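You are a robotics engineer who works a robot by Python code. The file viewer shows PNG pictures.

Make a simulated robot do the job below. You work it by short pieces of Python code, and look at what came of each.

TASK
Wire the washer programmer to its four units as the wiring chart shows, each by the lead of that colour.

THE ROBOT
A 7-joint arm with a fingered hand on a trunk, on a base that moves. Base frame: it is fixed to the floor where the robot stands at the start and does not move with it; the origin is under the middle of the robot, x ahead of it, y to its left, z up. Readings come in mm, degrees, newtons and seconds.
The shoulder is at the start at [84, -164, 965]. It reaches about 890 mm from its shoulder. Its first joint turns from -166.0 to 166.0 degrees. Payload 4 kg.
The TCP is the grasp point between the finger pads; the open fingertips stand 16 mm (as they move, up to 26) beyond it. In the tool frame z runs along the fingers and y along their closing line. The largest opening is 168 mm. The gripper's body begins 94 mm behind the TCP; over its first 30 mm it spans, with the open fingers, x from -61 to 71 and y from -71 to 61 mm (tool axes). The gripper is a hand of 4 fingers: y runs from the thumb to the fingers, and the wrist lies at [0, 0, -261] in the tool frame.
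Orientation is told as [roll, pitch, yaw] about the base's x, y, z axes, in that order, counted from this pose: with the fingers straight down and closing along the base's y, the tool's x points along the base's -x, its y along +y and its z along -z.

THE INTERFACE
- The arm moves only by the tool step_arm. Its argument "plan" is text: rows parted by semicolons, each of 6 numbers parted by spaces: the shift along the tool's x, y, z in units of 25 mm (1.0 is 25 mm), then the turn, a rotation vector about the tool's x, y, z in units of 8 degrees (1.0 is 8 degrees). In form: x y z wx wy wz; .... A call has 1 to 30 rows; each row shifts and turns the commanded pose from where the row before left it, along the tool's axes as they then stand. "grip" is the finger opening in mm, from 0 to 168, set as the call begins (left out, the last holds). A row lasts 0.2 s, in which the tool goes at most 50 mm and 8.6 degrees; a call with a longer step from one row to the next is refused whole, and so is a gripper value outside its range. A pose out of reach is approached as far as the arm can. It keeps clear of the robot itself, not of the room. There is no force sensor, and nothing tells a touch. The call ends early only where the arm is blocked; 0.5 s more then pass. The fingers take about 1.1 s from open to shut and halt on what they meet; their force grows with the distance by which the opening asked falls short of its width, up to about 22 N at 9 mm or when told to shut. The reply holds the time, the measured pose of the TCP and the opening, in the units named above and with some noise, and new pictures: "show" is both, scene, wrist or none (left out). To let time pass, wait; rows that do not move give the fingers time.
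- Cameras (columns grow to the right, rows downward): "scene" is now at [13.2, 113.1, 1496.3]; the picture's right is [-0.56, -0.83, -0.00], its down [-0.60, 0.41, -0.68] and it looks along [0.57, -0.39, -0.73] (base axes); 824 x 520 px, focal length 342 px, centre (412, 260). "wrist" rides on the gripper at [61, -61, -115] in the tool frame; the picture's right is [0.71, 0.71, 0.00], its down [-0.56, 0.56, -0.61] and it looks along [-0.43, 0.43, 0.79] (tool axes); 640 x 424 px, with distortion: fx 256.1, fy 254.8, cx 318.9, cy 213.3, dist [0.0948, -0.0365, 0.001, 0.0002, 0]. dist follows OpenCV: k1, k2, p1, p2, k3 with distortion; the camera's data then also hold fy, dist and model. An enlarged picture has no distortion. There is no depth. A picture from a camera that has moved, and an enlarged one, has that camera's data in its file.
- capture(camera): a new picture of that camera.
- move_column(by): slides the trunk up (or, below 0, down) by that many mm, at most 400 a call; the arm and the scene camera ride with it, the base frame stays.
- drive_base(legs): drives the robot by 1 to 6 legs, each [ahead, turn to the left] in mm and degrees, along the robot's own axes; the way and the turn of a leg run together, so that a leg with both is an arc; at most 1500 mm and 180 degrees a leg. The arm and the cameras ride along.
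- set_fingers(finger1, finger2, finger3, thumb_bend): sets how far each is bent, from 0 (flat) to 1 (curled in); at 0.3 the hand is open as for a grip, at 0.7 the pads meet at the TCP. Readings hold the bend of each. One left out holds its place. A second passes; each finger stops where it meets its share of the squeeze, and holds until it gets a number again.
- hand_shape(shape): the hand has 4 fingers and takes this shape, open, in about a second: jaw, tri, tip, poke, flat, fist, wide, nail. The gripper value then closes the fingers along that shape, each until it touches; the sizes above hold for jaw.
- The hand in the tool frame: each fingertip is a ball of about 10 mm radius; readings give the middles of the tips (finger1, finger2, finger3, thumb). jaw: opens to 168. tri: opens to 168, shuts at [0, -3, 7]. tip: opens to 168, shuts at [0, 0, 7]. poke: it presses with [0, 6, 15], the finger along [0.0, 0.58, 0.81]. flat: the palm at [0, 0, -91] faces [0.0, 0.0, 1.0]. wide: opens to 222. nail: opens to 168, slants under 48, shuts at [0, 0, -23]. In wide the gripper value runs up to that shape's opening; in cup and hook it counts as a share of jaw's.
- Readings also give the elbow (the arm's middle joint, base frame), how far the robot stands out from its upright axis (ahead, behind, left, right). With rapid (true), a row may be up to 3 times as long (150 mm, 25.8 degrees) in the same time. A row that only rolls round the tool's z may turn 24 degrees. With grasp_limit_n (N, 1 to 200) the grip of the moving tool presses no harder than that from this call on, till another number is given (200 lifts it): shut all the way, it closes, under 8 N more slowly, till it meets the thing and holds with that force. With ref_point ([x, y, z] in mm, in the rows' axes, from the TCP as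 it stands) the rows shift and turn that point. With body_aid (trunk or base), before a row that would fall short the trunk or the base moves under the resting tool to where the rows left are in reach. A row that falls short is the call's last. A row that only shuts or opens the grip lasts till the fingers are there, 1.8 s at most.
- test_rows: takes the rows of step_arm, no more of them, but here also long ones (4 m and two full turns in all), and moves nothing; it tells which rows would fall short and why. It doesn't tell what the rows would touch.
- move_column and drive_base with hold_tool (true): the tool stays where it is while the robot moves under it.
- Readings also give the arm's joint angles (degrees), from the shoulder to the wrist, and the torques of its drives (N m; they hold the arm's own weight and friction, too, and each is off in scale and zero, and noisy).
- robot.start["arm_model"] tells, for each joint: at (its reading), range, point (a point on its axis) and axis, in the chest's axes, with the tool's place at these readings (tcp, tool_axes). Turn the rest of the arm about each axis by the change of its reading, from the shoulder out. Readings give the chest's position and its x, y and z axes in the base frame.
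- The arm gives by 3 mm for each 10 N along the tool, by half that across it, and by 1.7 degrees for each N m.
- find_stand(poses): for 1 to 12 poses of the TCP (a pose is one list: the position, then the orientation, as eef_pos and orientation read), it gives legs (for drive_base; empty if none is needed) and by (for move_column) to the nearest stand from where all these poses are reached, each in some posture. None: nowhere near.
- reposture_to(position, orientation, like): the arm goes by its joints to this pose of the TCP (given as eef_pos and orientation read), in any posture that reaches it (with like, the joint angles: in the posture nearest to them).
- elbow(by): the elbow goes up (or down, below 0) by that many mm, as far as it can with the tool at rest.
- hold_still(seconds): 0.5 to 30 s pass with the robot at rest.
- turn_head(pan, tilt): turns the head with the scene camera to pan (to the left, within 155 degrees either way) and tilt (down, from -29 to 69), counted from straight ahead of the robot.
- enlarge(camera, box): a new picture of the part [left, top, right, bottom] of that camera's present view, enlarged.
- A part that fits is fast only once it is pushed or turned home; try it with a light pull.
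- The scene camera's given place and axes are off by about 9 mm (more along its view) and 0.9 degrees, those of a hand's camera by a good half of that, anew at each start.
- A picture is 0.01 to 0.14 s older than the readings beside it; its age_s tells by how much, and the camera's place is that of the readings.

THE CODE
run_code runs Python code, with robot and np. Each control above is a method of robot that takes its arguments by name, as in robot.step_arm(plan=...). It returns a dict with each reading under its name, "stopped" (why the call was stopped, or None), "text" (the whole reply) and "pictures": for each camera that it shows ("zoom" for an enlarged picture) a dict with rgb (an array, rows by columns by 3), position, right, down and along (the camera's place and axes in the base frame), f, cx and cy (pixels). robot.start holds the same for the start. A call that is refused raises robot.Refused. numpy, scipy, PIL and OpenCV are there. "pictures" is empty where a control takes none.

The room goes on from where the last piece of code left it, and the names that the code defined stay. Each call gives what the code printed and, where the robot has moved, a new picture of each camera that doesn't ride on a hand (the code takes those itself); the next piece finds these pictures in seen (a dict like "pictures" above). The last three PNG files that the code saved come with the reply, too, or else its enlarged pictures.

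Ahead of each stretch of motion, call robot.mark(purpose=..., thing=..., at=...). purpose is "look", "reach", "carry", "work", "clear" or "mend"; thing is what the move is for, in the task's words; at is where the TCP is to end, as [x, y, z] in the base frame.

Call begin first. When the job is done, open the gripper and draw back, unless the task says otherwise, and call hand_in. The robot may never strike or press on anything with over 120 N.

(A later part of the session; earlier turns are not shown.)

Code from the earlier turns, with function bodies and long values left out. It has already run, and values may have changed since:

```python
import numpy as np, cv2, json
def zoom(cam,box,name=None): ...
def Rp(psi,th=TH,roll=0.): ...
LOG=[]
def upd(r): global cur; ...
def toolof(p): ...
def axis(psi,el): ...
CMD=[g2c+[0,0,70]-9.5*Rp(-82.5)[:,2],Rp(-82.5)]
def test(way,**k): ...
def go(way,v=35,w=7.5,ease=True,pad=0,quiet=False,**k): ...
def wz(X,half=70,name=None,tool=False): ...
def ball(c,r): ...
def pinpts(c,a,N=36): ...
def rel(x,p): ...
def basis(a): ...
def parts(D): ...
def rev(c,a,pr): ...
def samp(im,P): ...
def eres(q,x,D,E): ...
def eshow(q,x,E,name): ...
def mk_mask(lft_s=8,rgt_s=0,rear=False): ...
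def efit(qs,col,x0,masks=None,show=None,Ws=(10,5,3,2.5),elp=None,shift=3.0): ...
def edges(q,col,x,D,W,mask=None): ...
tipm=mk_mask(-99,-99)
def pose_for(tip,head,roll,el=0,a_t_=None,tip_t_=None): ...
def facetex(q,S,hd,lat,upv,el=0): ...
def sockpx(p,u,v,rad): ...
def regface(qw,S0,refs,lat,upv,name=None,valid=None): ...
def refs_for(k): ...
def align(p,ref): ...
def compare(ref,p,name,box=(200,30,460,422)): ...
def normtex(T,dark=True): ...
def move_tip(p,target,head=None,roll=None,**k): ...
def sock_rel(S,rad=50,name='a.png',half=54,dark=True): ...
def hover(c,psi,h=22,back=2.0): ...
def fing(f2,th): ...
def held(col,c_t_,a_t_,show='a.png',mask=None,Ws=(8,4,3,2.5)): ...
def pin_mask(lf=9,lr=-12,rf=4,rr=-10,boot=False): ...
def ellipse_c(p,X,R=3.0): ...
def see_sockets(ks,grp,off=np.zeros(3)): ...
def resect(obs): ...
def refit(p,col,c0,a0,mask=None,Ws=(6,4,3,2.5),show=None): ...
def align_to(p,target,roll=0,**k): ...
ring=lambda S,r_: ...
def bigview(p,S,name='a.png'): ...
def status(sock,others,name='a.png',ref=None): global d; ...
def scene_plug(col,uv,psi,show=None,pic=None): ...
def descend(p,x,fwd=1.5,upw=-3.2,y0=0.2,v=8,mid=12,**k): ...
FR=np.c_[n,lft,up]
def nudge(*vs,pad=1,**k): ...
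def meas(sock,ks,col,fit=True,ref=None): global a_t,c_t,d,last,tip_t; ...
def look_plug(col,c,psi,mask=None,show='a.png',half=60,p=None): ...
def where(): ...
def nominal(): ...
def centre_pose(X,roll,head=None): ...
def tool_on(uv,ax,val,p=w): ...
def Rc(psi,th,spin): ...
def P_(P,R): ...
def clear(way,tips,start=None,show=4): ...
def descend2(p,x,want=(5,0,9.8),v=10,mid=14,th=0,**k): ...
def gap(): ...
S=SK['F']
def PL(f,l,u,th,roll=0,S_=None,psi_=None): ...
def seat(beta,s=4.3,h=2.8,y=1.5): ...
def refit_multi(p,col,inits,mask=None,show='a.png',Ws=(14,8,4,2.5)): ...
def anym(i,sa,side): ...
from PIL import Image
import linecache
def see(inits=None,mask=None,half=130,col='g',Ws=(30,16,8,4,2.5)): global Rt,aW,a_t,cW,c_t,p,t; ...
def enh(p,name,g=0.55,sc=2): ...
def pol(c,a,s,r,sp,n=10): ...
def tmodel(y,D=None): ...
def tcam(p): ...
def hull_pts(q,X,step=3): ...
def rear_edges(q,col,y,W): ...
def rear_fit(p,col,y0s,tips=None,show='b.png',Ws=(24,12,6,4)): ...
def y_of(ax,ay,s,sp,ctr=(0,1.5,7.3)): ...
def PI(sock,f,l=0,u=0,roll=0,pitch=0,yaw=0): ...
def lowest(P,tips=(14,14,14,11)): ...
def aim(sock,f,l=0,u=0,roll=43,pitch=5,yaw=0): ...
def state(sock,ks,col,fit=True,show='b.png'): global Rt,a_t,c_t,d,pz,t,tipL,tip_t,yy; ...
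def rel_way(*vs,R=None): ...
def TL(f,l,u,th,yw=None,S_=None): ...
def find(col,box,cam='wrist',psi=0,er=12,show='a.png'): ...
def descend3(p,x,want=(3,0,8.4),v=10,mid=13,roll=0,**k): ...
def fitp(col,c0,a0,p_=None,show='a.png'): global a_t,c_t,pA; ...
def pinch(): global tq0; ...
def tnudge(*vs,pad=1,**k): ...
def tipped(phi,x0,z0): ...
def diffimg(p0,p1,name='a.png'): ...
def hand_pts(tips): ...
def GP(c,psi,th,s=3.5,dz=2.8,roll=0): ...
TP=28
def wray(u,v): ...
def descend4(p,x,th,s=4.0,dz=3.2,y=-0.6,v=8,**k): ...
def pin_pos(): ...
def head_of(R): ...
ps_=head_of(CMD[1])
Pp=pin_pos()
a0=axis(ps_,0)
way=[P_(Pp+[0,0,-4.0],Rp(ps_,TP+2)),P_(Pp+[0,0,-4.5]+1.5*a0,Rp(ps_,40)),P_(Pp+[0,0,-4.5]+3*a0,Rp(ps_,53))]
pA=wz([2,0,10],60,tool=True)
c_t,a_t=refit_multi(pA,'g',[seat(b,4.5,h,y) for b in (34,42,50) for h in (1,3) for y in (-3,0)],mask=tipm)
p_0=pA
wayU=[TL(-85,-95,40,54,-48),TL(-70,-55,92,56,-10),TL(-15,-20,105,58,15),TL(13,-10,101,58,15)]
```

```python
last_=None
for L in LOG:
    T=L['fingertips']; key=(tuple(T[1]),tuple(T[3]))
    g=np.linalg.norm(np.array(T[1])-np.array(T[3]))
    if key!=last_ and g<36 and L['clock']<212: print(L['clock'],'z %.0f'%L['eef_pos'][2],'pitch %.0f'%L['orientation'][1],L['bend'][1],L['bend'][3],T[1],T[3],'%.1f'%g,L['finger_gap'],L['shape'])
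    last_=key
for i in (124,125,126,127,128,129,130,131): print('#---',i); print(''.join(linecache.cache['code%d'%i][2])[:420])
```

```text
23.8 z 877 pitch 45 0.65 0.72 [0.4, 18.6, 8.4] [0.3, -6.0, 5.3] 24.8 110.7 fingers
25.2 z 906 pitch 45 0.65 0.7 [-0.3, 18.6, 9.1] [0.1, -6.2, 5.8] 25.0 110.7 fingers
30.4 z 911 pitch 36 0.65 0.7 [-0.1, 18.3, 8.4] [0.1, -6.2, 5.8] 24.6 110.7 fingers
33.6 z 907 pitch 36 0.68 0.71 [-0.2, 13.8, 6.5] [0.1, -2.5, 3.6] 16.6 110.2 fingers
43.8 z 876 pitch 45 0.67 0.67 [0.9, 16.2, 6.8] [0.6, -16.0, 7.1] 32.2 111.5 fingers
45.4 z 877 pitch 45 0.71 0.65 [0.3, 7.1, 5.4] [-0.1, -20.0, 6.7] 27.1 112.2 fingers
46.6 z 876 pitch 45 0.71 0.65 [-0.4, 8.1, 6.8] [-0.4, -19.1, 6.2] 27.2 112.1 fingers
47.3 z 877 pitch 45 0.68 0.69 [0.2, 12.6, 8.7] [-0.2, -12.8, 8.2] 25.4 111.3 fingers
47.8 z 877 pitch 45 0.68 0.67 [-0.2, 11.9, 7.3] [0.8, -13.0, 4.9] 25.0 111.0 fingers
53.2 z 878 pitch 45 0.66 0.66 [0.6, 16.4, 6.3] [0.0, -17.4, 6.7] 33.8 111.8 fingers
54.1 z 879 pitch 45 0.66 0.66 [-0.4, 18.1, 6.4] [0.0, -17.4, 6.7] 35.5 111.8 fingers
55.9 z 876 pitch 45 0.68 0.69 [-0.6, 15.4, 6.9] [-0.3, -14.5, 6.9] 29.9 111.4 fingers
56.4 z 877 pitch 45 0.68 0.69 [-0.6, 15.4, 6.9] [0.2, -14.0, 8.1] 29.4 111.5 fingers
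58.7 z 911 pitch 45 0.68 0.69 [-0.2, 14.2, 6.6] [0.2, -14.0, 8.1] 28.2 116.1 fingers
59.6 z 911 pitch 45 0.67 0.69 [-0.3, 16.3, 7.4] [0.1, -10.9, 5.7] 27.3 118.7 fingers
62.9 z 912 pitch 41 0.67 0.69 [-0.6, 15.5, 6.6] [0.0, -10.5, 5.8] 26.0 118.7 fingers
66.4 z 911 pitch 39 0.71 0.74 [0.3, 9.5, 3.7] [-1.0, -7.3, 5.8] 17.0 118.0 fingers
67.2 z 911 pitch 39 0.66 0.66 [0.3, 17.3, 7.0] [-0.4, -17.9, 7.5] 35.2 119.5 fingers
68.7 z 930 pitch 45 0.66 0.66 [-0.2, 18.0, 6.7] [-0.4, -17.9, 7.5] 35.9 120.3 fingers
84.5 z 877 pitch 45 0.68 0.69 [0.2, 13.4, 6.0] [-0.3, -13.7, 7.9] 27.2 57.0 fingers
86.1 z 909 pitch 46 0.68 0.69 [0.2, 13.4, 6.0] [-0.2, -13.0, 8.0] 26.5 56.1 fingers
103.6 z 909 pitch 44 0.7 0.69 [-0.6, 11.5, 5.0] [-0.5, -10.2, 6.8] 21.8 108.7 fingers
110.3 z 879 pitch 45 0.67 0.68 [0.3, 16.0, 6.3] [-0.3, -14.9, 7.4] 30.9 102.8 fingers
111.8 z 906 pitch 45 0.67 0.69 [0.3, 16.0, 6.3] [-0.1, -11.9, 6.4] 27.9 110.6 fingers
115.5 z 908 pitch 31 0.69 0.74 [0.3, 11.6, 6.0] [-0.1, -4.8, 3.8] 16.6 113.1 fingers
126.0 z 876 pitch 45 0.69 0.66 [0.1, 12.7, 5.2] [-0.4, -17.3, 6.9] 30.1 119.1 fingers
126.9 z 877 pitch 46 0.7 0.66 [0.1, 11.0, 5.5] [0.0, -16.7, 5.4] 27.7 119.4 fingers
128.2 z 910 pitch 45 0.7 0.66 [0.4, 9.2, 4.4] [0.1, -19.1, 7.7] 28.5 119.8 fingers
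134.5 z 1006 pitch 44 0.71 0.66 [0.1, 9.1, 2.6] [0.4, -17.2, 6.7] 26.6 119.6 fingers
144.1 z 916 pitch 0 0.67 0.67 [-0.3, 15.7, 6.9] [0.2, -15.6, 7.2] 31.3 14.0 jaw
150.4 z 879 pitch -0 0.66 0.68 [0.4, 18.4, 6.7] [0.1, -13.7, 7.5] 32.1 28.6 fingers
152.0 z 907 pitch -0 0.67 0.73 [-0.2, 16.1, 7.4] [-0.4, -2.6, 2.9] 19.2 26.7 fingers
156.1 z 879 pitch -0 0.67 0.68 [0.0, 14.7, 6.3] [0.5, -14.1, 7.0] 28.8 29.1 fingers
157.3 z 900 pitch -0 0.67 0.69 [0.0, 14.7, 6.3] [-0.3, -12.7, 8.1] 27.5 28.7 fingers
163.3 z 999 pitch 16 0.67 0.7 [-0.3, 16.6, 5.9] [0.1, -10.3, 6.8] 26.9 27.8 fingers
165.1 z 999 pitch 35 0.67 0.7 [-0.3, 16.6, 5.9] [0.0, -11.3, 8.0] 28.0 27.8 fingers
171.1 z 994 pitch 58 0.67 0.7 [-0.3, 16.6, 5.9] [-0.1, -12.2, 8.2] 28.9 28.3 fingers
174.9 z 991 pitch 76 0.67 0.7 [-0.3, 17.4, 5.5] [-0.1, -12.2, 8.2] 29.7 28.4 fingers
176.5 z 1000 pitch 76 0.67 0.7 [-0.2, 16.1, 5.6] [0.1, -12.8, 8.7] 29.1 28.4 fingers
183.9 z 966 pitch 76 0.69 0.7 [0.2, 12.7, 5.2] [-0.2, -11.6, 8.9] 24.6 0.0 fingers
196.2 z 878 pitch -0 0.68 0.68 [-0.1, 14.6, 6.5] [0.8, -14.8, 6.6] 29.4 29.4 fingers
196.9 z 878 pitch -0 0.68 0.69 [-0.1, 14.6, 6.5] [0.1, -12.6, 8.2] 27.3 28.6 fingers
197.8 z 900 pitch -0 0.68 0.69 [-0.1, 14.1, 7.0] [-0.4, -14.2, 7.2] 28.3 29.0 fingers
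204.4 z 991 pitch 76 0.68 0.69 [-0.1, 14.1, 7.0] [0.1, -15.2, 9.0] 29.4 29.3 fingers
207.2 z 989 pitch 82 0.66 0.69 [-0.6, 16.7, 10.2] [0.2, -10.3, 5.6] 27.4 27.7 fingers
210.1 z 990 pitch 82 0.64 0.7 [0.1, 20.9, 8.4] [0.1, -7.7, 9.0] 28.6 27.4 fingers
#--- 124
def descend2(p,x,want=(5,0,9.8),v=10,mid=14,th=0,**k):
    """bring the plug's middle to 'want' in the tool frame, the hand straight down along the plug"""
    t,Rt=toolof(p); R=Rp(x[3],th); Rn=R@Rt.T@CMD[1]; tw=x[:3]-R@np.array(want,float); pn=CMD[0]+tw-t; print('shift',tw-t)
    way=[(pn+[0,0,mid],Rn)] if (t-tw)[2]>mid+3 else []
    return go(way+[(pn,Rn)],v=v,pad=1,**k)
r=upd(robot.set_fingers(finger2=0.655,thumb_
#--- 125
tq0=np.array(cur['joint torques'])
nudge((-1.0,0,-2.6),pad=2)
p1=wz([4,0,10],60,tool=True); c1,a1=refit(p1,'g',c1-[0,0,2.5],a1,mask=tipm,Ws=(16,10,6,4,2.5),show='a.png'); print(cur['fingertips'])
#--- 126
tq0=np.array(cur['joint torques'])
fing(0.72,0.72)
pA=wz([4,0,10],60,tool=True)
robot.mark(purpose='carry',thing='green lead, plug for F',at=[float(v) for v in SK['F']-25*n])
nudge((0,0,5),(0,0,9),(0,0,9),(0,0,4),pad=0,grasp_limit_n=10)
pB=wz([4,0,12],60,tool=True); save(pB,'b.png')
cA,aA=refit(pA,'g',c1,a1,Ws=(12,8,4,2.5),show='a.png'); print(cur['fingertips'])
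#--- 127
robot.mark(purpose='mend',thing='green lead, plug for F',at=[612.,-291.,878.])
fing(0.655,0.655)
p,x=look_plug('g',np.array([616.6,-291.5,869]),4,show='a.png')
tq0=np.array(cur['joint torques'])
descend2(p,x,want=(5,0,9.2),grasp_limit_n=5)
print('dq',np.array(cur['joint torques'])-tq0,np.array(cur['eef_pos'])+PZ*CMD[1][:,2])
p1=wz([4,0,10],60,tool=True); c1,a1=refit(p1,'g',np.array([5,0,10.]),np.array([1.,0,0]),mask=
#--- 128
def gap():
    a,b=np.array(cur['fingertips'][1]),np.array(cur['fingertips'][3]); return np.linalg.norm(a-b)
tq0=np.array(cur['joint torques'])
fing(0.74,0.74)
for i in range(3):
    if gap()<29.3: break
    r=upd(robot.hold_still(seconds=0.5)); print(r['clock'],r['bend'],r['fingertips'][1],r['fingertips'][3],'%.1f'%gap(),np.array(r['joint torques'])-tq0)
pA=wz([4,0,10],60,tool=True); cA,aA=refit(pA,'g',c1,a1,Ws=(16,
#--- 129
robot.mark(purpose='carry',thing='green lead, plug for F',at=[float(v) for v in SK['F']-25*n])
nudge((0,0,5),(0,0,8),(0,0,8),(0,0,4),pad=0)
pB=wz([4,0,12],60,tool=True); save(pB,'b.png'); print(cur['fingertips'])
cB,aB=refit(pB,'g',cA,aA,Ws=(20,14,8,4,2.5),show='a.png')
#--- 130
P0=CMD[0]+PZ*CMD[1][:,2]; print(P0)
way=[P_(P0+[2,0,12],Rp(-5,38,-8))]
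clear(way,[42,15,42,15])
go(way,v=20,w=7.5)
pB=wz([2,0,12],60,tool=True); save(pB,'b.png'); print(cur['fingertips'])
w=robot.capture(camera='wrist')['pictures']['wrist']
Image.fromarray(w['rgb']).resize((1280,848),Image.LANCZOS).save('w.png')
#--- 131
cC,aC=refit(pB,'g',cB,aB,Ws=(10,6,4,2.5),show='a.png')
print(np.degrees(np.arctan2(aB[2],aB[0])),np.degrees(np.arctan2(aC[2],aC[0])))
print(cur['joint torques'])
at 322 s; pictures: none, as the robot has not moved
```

```python
robot.mark(purpose='mend',thing='green lead, plug for POMPA',at=[674.,-385.,876.])
upd(robot.step_arm(plan='0 0 0 0 0 0',grasp_limit_n=200))
r=upd(robot.set_fingers(finger2=0.645,thumb_bend=0.645)); print(r['fingertips'])
cg=np.array([676.3,-388.6,869.5]); psi=-75
P,R=GP(cg,psi,53,dz=13); r=go([(P+[1.5,0,-2],R)],v=10,pad=1)
p,x=look_plug('g',cg,psi)
```

```text
[[30.2, 0.0, 5.5], [-0.7, 22.0, 6.8], [24.3, 0.3, -52.0], [-0.1, -20.8, 5.9]]
t 324.5 err [-2.95  0.02  2.59] [-0.19  0.32  0.12] q [-1.6, 20.7, 52.6, 86.4, 41.8, 3.5, 128.6] 
 bend [0.6, 0.64, 1.0, 0.64] tips [-0.7, 22.0, 6.8] [-0.1, -20.8, 5.9] chest z 1092.6
efit [ 674.83 -392.07  868.37  -74.91   -0.01] sd [0.02 0.05 0.07 0.04 0.03] res 0.2 [[346, 25, 66]]
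 in tool [-8.96  1.44 20.22] axis [0.6 0.  0.8] fwd 3.0 up -15.7
at 325 s; pictures: scene, a.png
```

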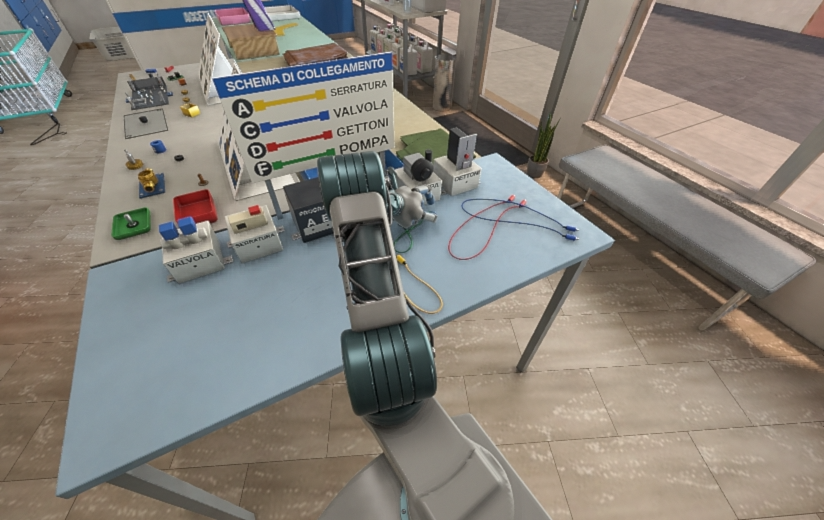

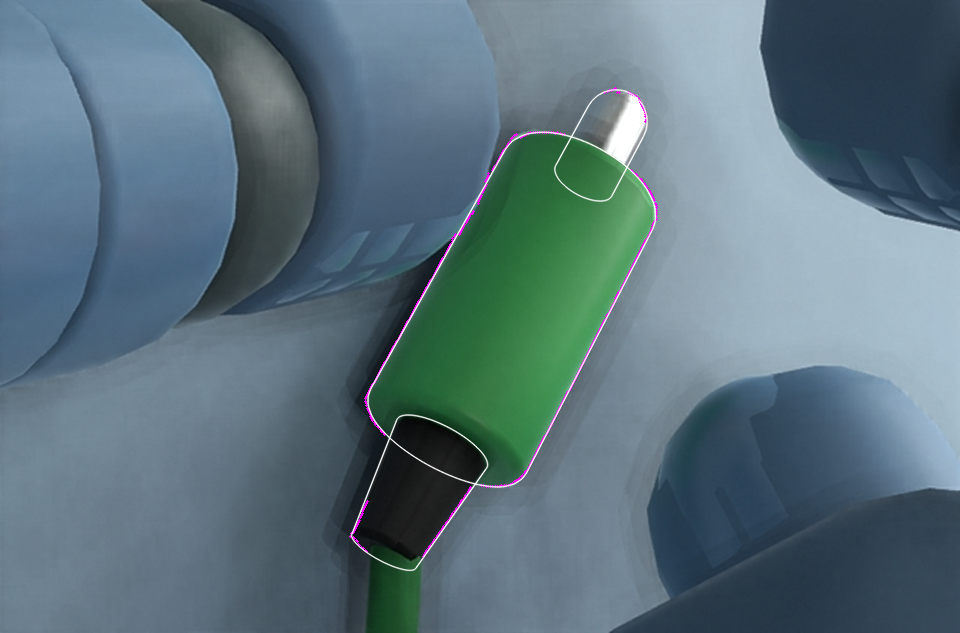

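```python
robot.mark(purpose='reach',thing='green lead, plug for POMPA',at=[674.,-388.,876.])
tq0=np.array(cur['joint torques'])
r=descend4(p,x,52,s=4.0,dz=3.3,grasp_limit_n=5); print(np.array(cur['joint torques'])-tq0)
fitp('g',*seat(52,4,3.4,-0.6))
```

```text
shift [ -1.74  -1.75 -11.71]
t 325.5 err [-3.11 -0.13  2.6 ] [ 0.04 -0.05 -0.04] q [-1.2, 21.0, 53.7, 86.4, 40.7, 3.1, 129.8] 
 bend [0.6, 0.64, 1.0, 0.64] tips [-0.7, 22.0, 6.8] [-0.1, -20.8, 5.9] chest z 1092.7
[-0.82  0.13  1.11  0.75 -0.43  0.35  0.04]
efit [ 673.   -390.29  872.04  -75.55    6.34] sd [0.03 0.04 0.07 0.11 0.23] res 0.28 [[383, 36, 59]]
 in tool [1.27 0.33 9.85] axis [0.7  0.01 0.72] fwd 2.9 up -1.1
 tip [16.79  0.49 25.77]
 score 385 beta 45.7 s 2.9 h 1.1
at 326 s; pictures: scene, a.png
```

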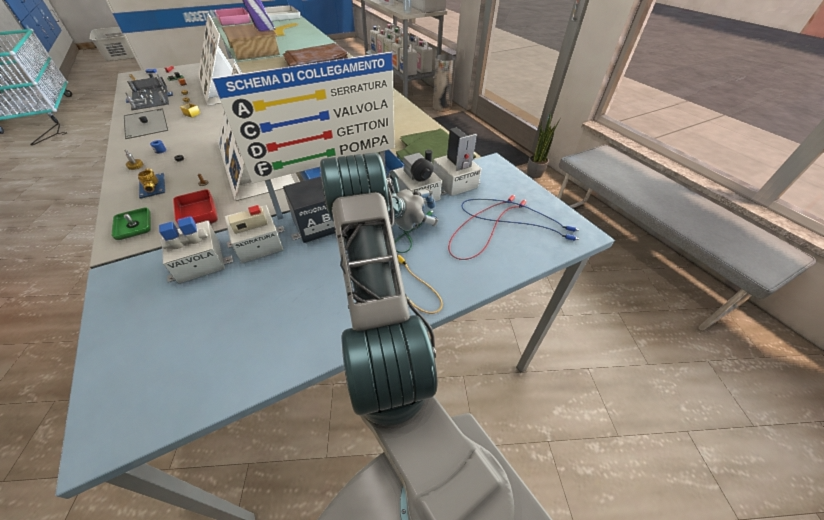

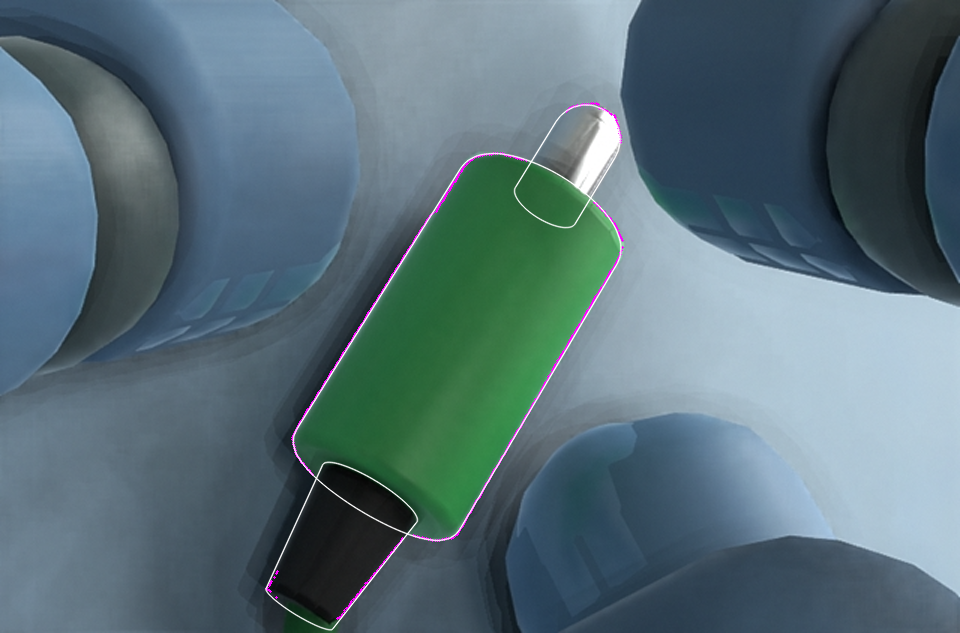

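```python
pinch()
r=upd(robot.hold_still(seconds=0.5)); print(r['fingertips'],gap())
fitp('g',c_t,a_t)
```

```text
bend [0.6, 0.64, 1.0, 0.67] [ 0.  20.8  7.5] [  0.3 -16.    7.1] dist 36.8 dq [-0.03 -0.58  0.12 -0.7  -0.24  0.    0.01] None
327.3 [0.0, 20.8, 7.5] [0.4, -12.6, 7.1] 33.4
328.1 [-0.6, 22.1, 7.6] [0.0, -7.3, 5.2] 29.5
328.8 [-0.6, 22.1, 7.6] [0.0, -7.3, 5.2] 29.5
[[30.2, 0.0, 5.5], [-0.6, 22.1, 7.6], [24.3, 0.3, -52.0], [0.0, -7.3, 5.2]] 29.503898047546194
efit [ 667.68 -390.85  870.59  -73.21    3.58] sd [0.05 0.06 0.11 0.16 0.25] res 0.35 [[241, 35, 17]]
 in tool [-0.28  5.61  9.81] axis [ 0.66 -0.03  0.75] fwd 1.8 up -2.2
 tip [14.41  4.86 26.48]
 score 229 beta 48.6 s 1.9 h 2.1
at 329 s; pictures: scene, a.png
```

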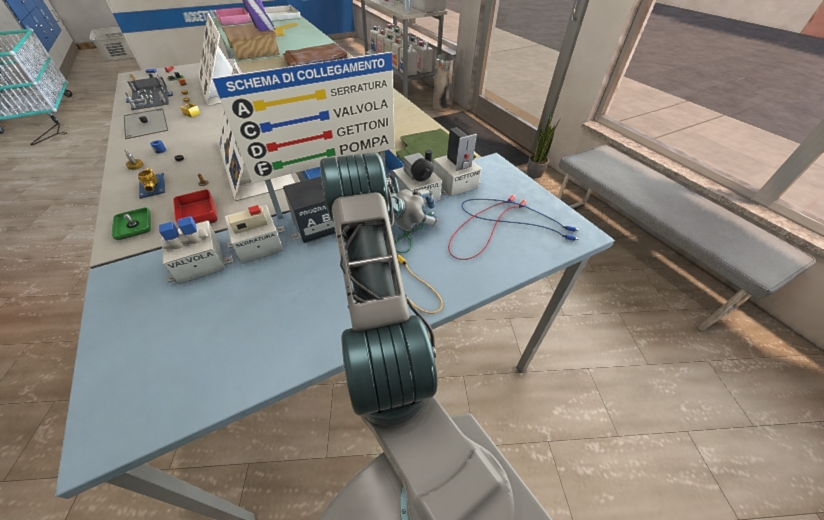

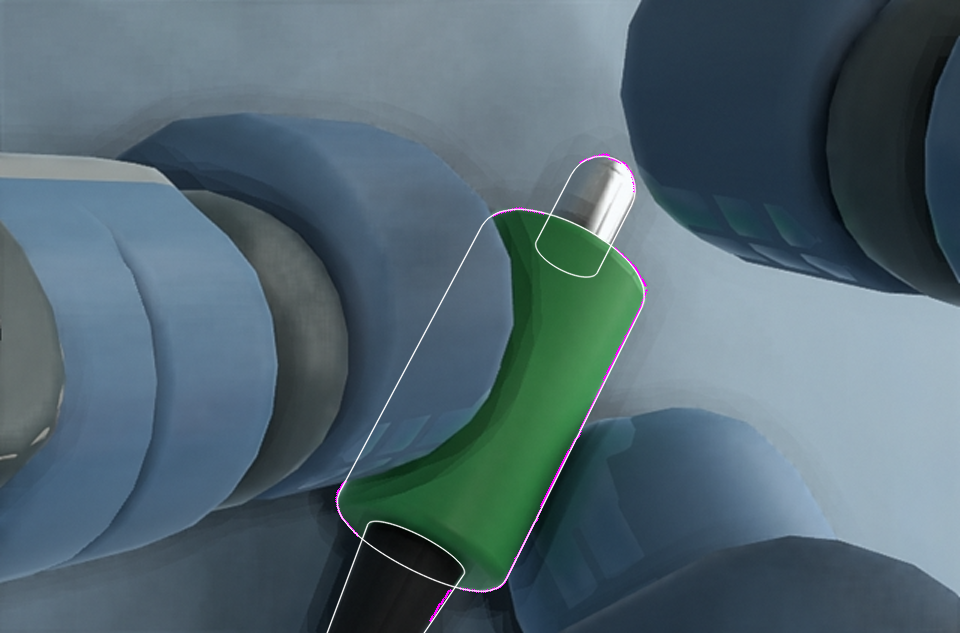

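```python
robot.mark(purpose='carry',thing='green lead, plug for POMPA',at=list(map(float,TL(14,-10,100,55)[0])))
p_0=pA
nudge((0,0,1.5),(0,0,2),(0,0,4),(-1,0,8),(-4,0,12),pad=0); print(gap())
fitp('g',c_t,a_t,show='b.png'); diffimg(p_0,pA)
```

```text
t 330.8 None err [-3.54 -0.06  1.4 ] tips [0.5, 23.5, 7.0] [0.0, -7.3, 5.2] dq [ 0.55 -0.34 -0.79 -1.58  0.61 -0.22 -0.1 ]
30.85660383127087
efit [ 661.84 -390.36  895.52  -72.91    8.14] sd [0.05 0.08 0.11 0.16 0.29] res 0.17 [[218, 26, 60]]
 in tool [-0.38  6.66 10.82] axis [ 0.72 -0.04  0.69] fwd 2.4 up -3.0
 tip [15.65  5.84 26.21]
 score 253 beta 43.8 s 2.4 h 3.0
at 331 s; pictures: scene, b.png, a.png
```

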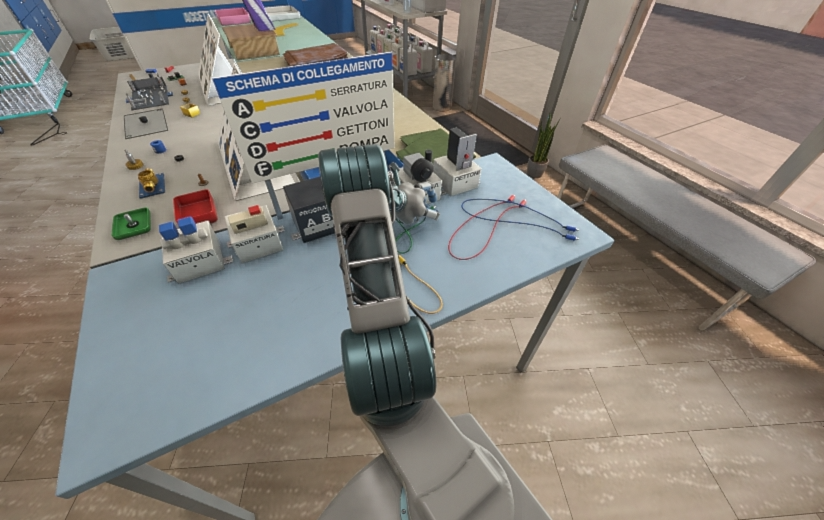

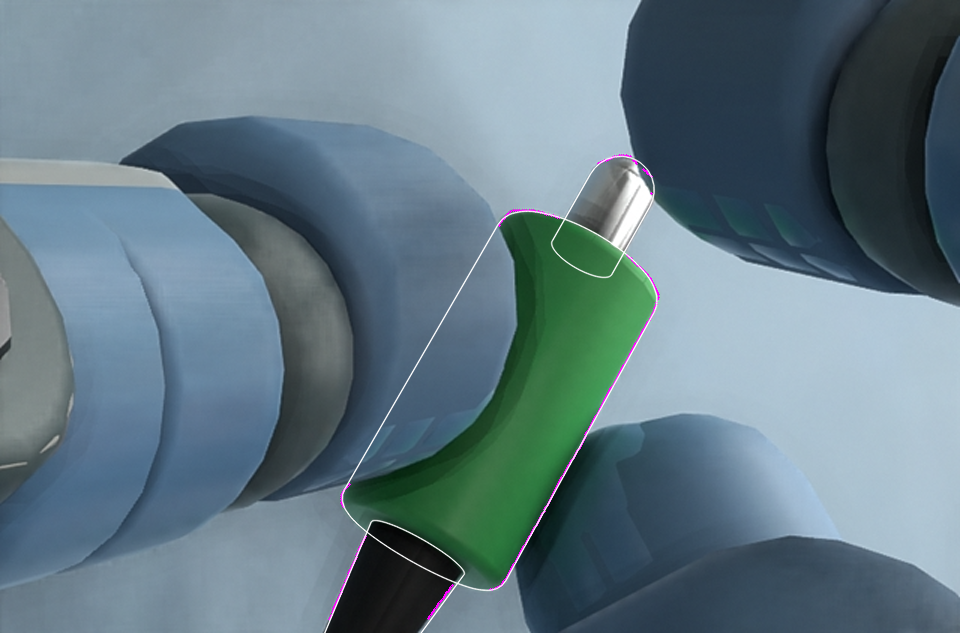

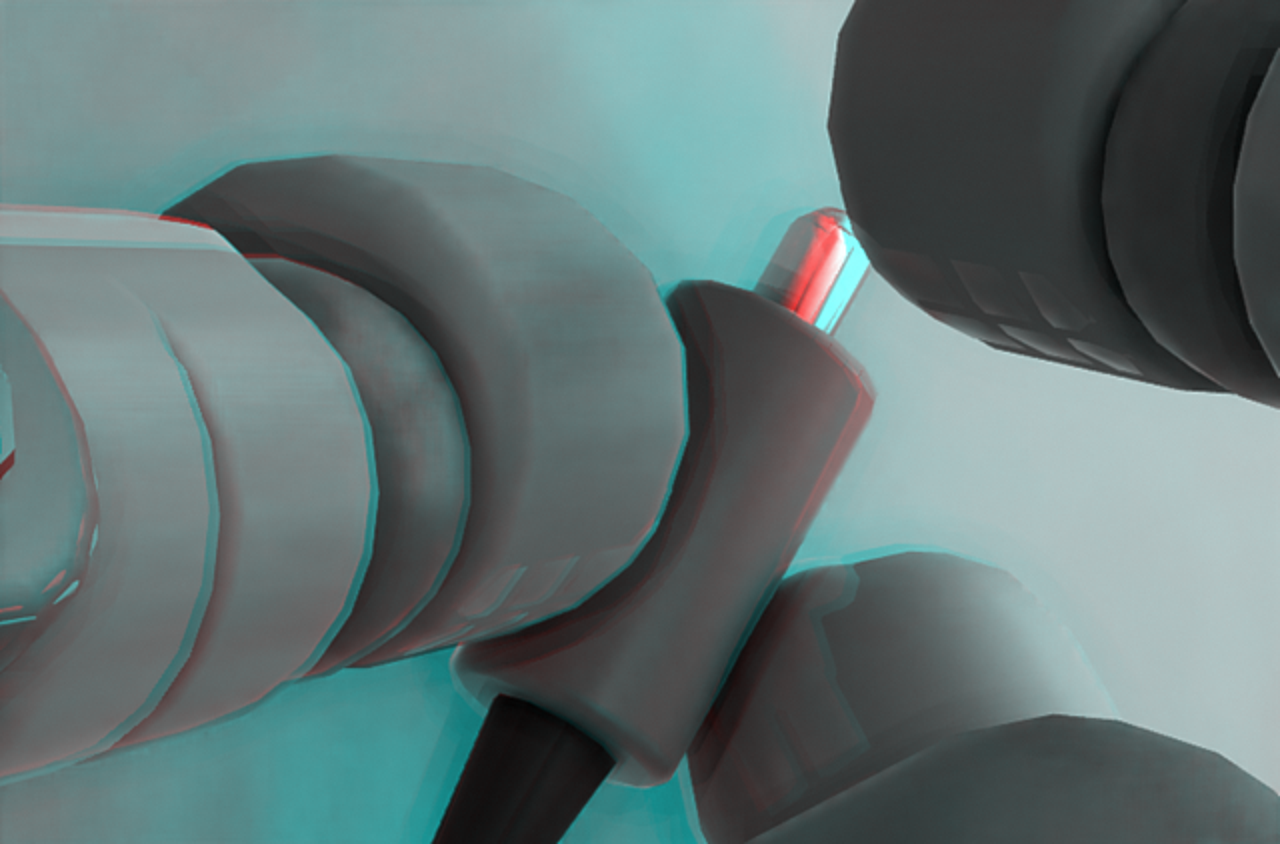

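```python
wayU=[TL(-85,-95,40,53,-48),TL(-70,-50,92,55,-12),TL(-15,-5,105,56,0),TL(15,0,101,56,0)]
clear(wayU,[30,23,-1,8],show=4); test(wayU,v=16,w=6)
p_0=pA; r=go(wayU[:2],v=16,w=6,pad=0,ease=True); print(gap())
fitp('g',c_t,a_t,show='b.png'); diffimg(p_0,pA)
```

```text
clear: [(12.5, 'prog', 'f2tip', 1.0), (20.2, 'prog', 'th', 1.0), (28.4, 'P', 'th', 0.02), (29.4, 'table', 'f2tip', 0.02)]
17 rows: every row is in reach
fingertips at the last pose, as now bent (base frame): [[768.0, -282.0, 1029.0], [751.0, -303.0, 1003.0], [717.0, -277.0, 1057.0], [751.0, -273.0, 1005.0]]
t 333.5 err [-1.15 -0.81  2.99] [-0.08  0.13  0.19] q [27.2, 14.6, 12.7, 126.4, -19.6, -11.0, 71.8] 
 bend [0.6, 0.64, 1.0, 0.72] tips [-0.2, 21.6, 7.4] [0.2, -6.0, 4.1] chest z 1091.1
27.799460426418353
efit [ 678.83 -308.01  999.35  -86.86   16.12] sd [ 6.61  7.97 10.65 22.43 19.55] res 0.33 [[0, 24, 0]]
 in tool [  8.88 -19.09  14.18] axis [0.42 0.9  0.12] fwd 11.4 up 1.2
 tip [18.2   0.91 16.88]
 score 17 beta 16.2 s 10.5 h 4.4
at 334 s; pictures: scene, b.png, a.png
```

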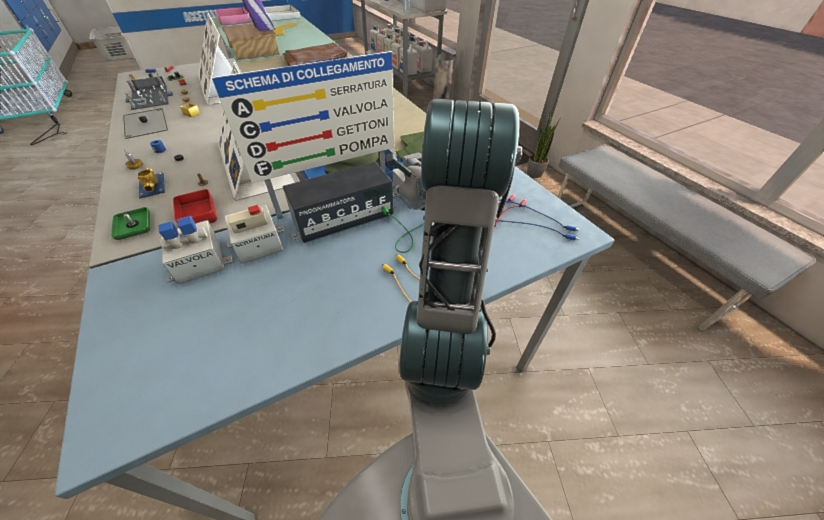

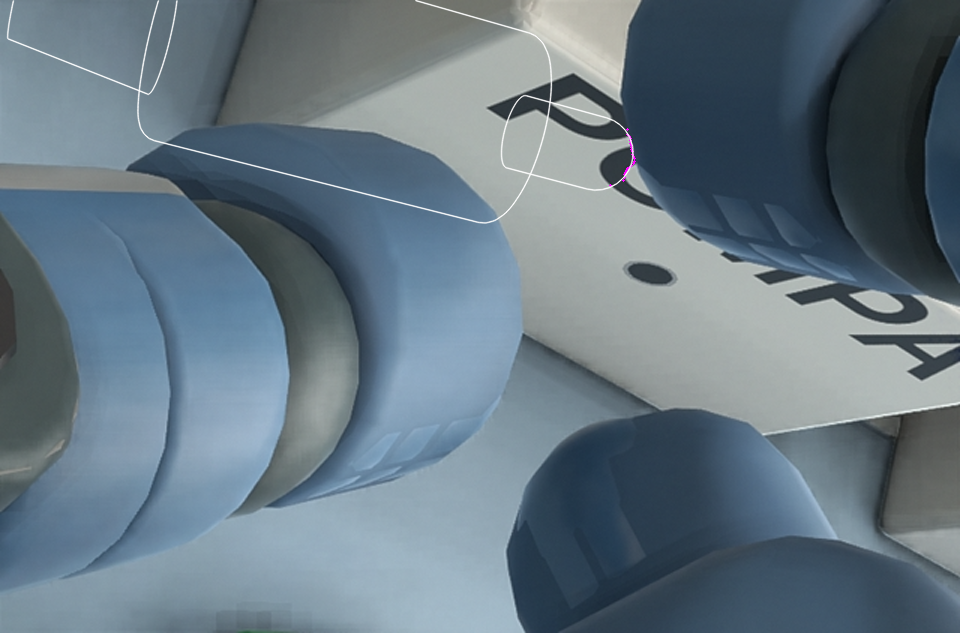

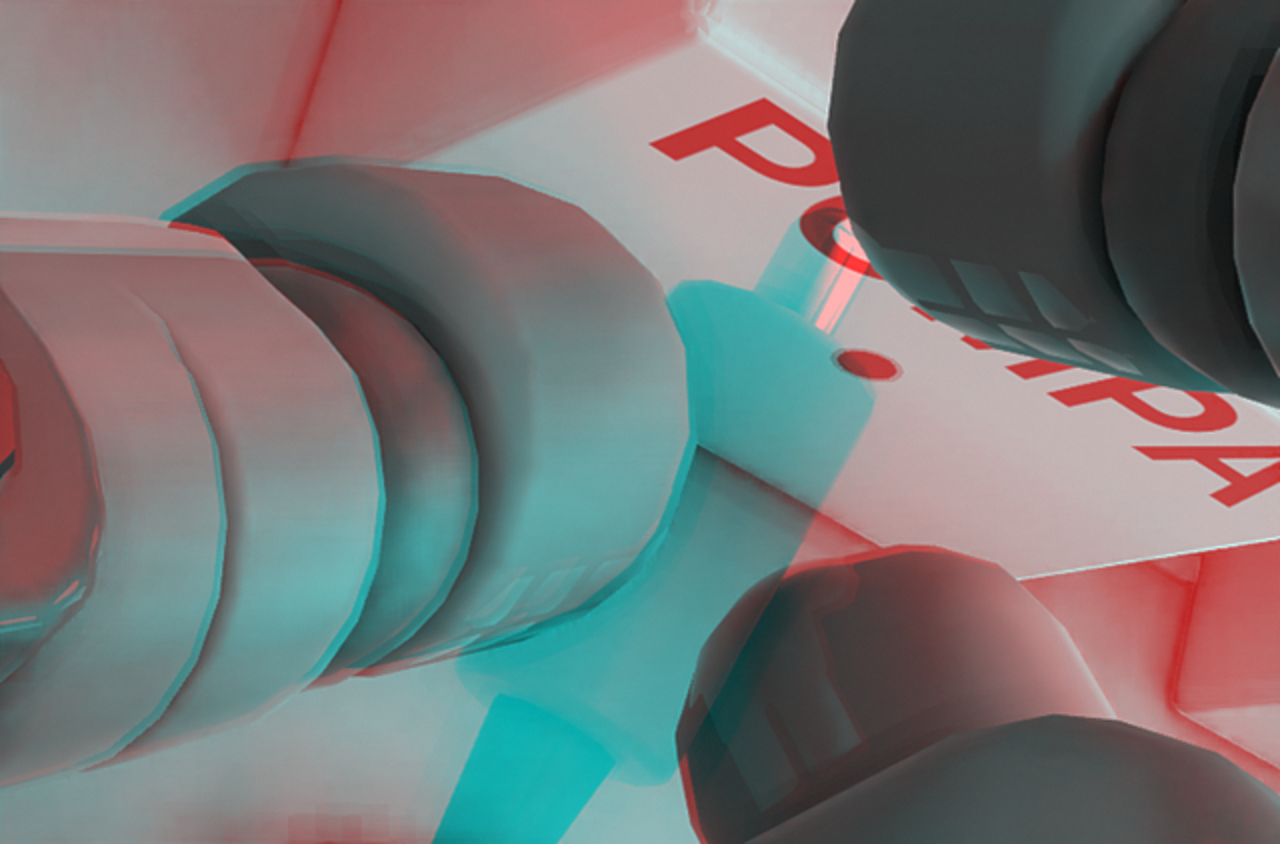

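```python
w=robot.capture(camera='wrist')['pictures']['wrist']; Image.fromarray(w['rgb']).resize((1280,848),Image.LANCZOS).save('c.png')
z=zoom('scene',[375,195,455,265],'b.png')
```

```text
at 334 s; pictures: c.png, b.png
```

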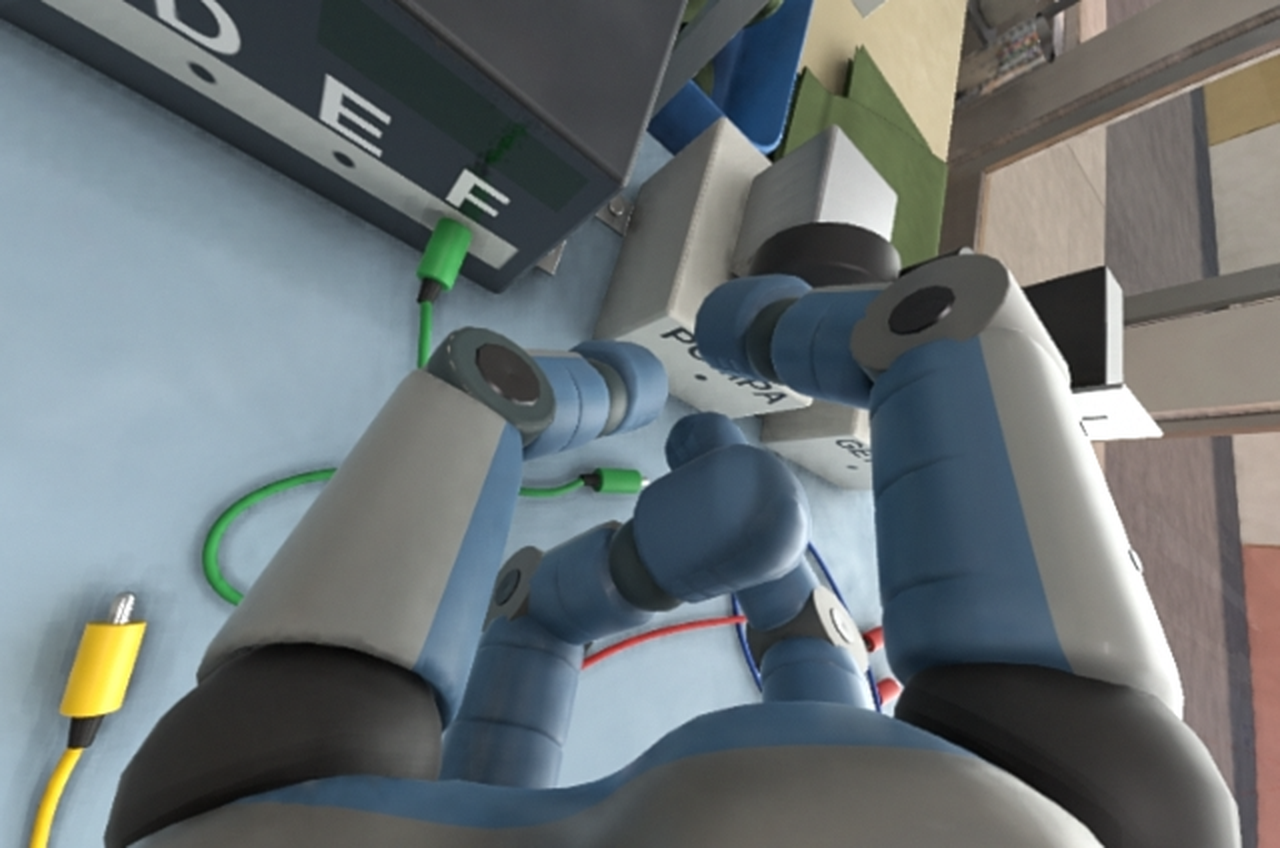

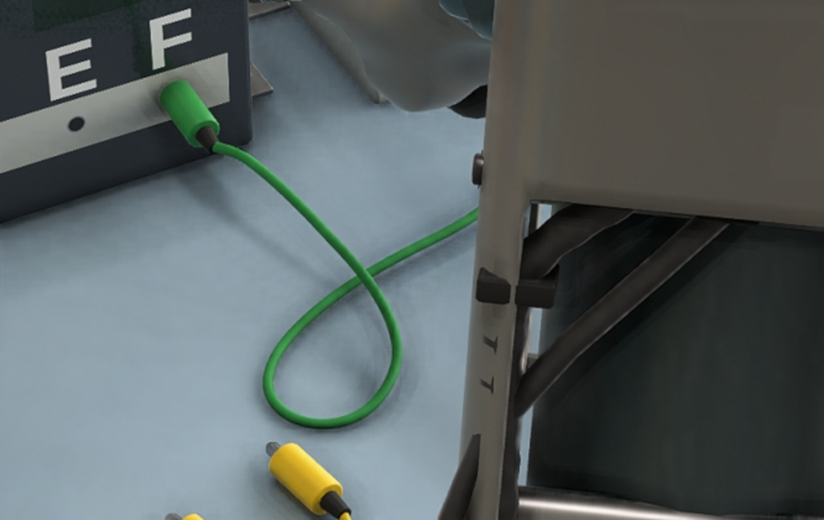

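```python
cg,psi=find('g',[275,217,345,263],psi=-70,show='b.png')
robot.mark(purpose='mend',thing='green lead, plug for POMPA: move it clear of the pump',at=list(map(float,GP(cg,psi,45)[0])))
upd(robot.step_arm(plan='0 0 0 0 0 0',grasp_limit_n=200))
r=upd(robot.set_fingers(finger2=0.645,thumb_bend=0.645)); print(r['fingertips'])
P,R=GP(cg,psi,45,dz=13); way=[TL(-85,-95,40,50,-45),(P+[2.5,0,-2],R)]
clear(way,[30,22,-1,22],show=4); test(way,v=22,w=8)
r=go(way,v=22,w=8,pad=1)
p,x=look_plug('g',cg,psi)
```

```text
efit [ 660.18 -399.29  866.41  -78.63    1.29] sd [0.03 0.11 0.18 0.03 0.17] res 0.23 [[332, 25, 71]]
on table [ 659.96 -398.48  867.7 ] heading -78.6 rel F [ -67.26 -127.25  -33.2 ]
[[30.2, 0.0, 5.5], [0.5, 21.9, 6.1], [24.3, 0.3, -52.0], [-0.1, -22.2, 6.8]]
clear: [(7.9, 'table', 'f2tip', 1.0), (13.7, 'P', 'th', 1.0), (18.3, 'table', 'f2', 1.0), (25.3, 'prog', 'cam', 1.0)]
9 rows: every row is in reach
fingertips at the last pose, as now bent (base frame): [[664.0, -415.0, 903.0], [638.0, -399.0, 882.0], [655.0, -371.0, 940.0], [681.0, -391.0, 881.0]]
t 337.1 err [-2.19  1.09 -0.15] [ 0.27  0.2  -0.11] q [3.4, 18.1, 49.9, 84.2, 38.0, 14.4, 127.3] 
 bend [0.6, 0.64, 1.0, 0.64] tips [0.5, 21.9, 6.1] [-0.1, -22.2, 6.8] chest z 1091.1
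efit [ 660.49 -399.32  868.29  -78.75    0.01] sd [0.03 0.04 0.07 0.03 0.03] res 0.16 [[324, 36, 61]]
 in tool [-5.08 -1.31 17.27] axis [ 0.71 -0.    0.7 ] fwd 3.7 up -10.9
at 337 s; pictures: scene, b.png, a.png
```

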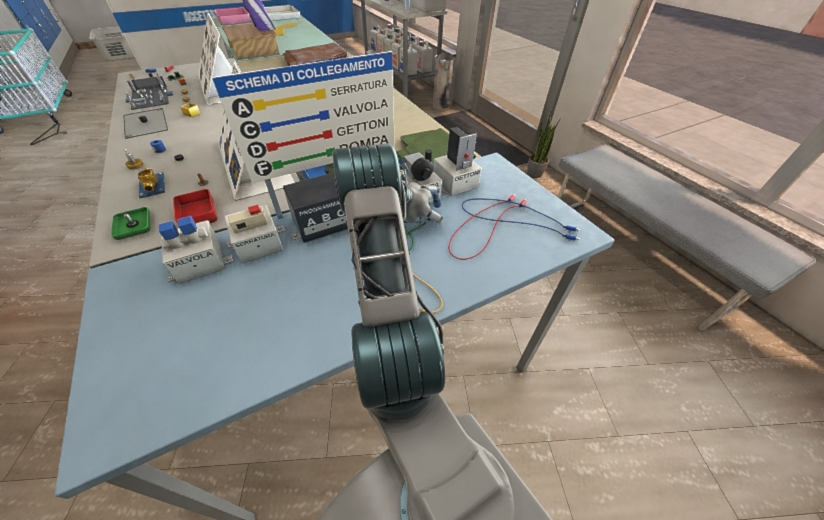

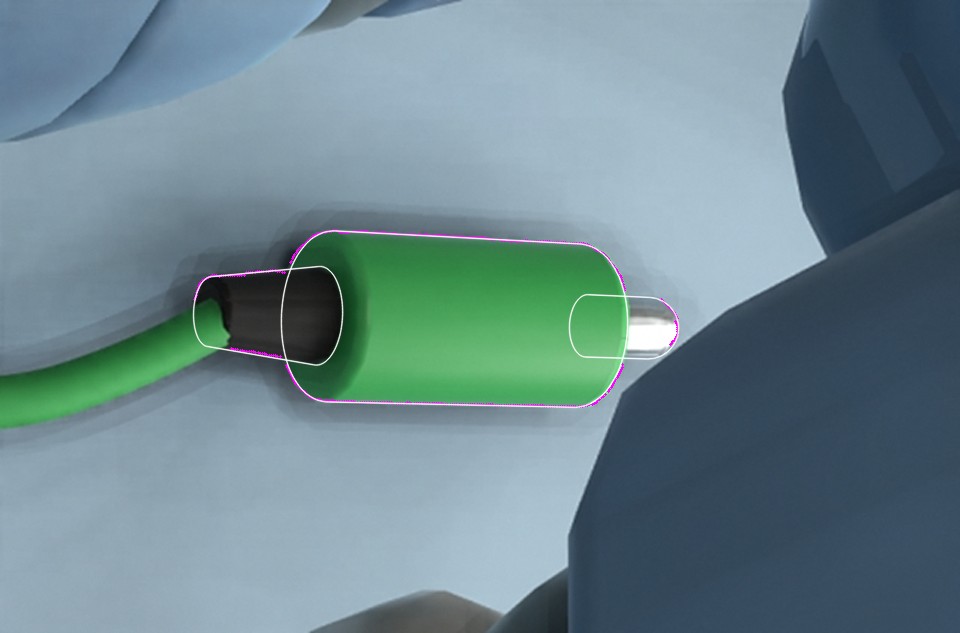

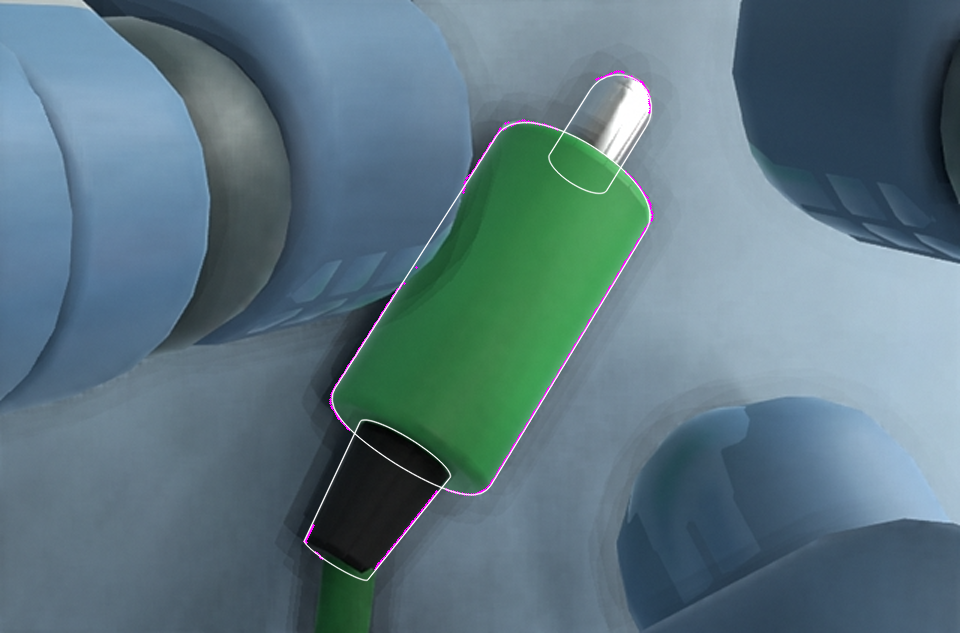

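```python
t,Rt=toolof(p); offs=CMD[0]-t
def GC(c,psi,th,s,dz): P,R=GP(c,psi,th,s,dz); return (P+offs,R)
c0=x[:3]
way=[GC(c0,x[3],45,1,5.2),GC([638,-404,c0[2]],-87,45,1,5.2),GC([608,-405,c0[2]],-96,45,1,5.2)]
clear(way,[30,22,-1,22],show=4); test(way,v=10,w=5)
r=go(way,v=10,w=5,pad=1)
p,x=look_plug('g',np.array([615,-405,868.]),-96)
z=zoom('scene',[375,195,455,265],'b.png')
```

```text
clear: [(2.2, 'table', 'f2tip', 0.18), (11.2, 'P', 'th', 0.09), (12.6, 'table', 'f2', 1.0), (22.5, 'prog', 'cam', 0.09)]
7 rows: every row is in reach
fingertips at the last pose, as now bent (base frame): [[607.0, -423.0, 897.0], [587.0, -400.0, 876.0], [612.0, -378.0, 934.0], [631.0, -405.0, 875.0]]
t 339.1 err [-3.47  0.    0.54] [ 0.1  -0.01  0.2 ] q [2.3, 18.7, 54.1, 78.7, 48.2, 23.4, 135.7] 
 bend [0.6, 0.64, 1.0, 0.64] tips [0.5, 21.9, 6.1] [-0.1, -22.2, 6.8] chest z 1091.1
efit [ 618.21 -400.48  869.29 -102.     -0.  ] sd [0.04 0.02 0.08 0.03 0.03] res 0.2 [[250, 26, 60]]
 in tool [-5.98 -9.49  9.52] axis [0.7  0.11 0.7 ] fwd -2.5 up -6.0
at 339 s; pictures: scene, a.png, b.png
```

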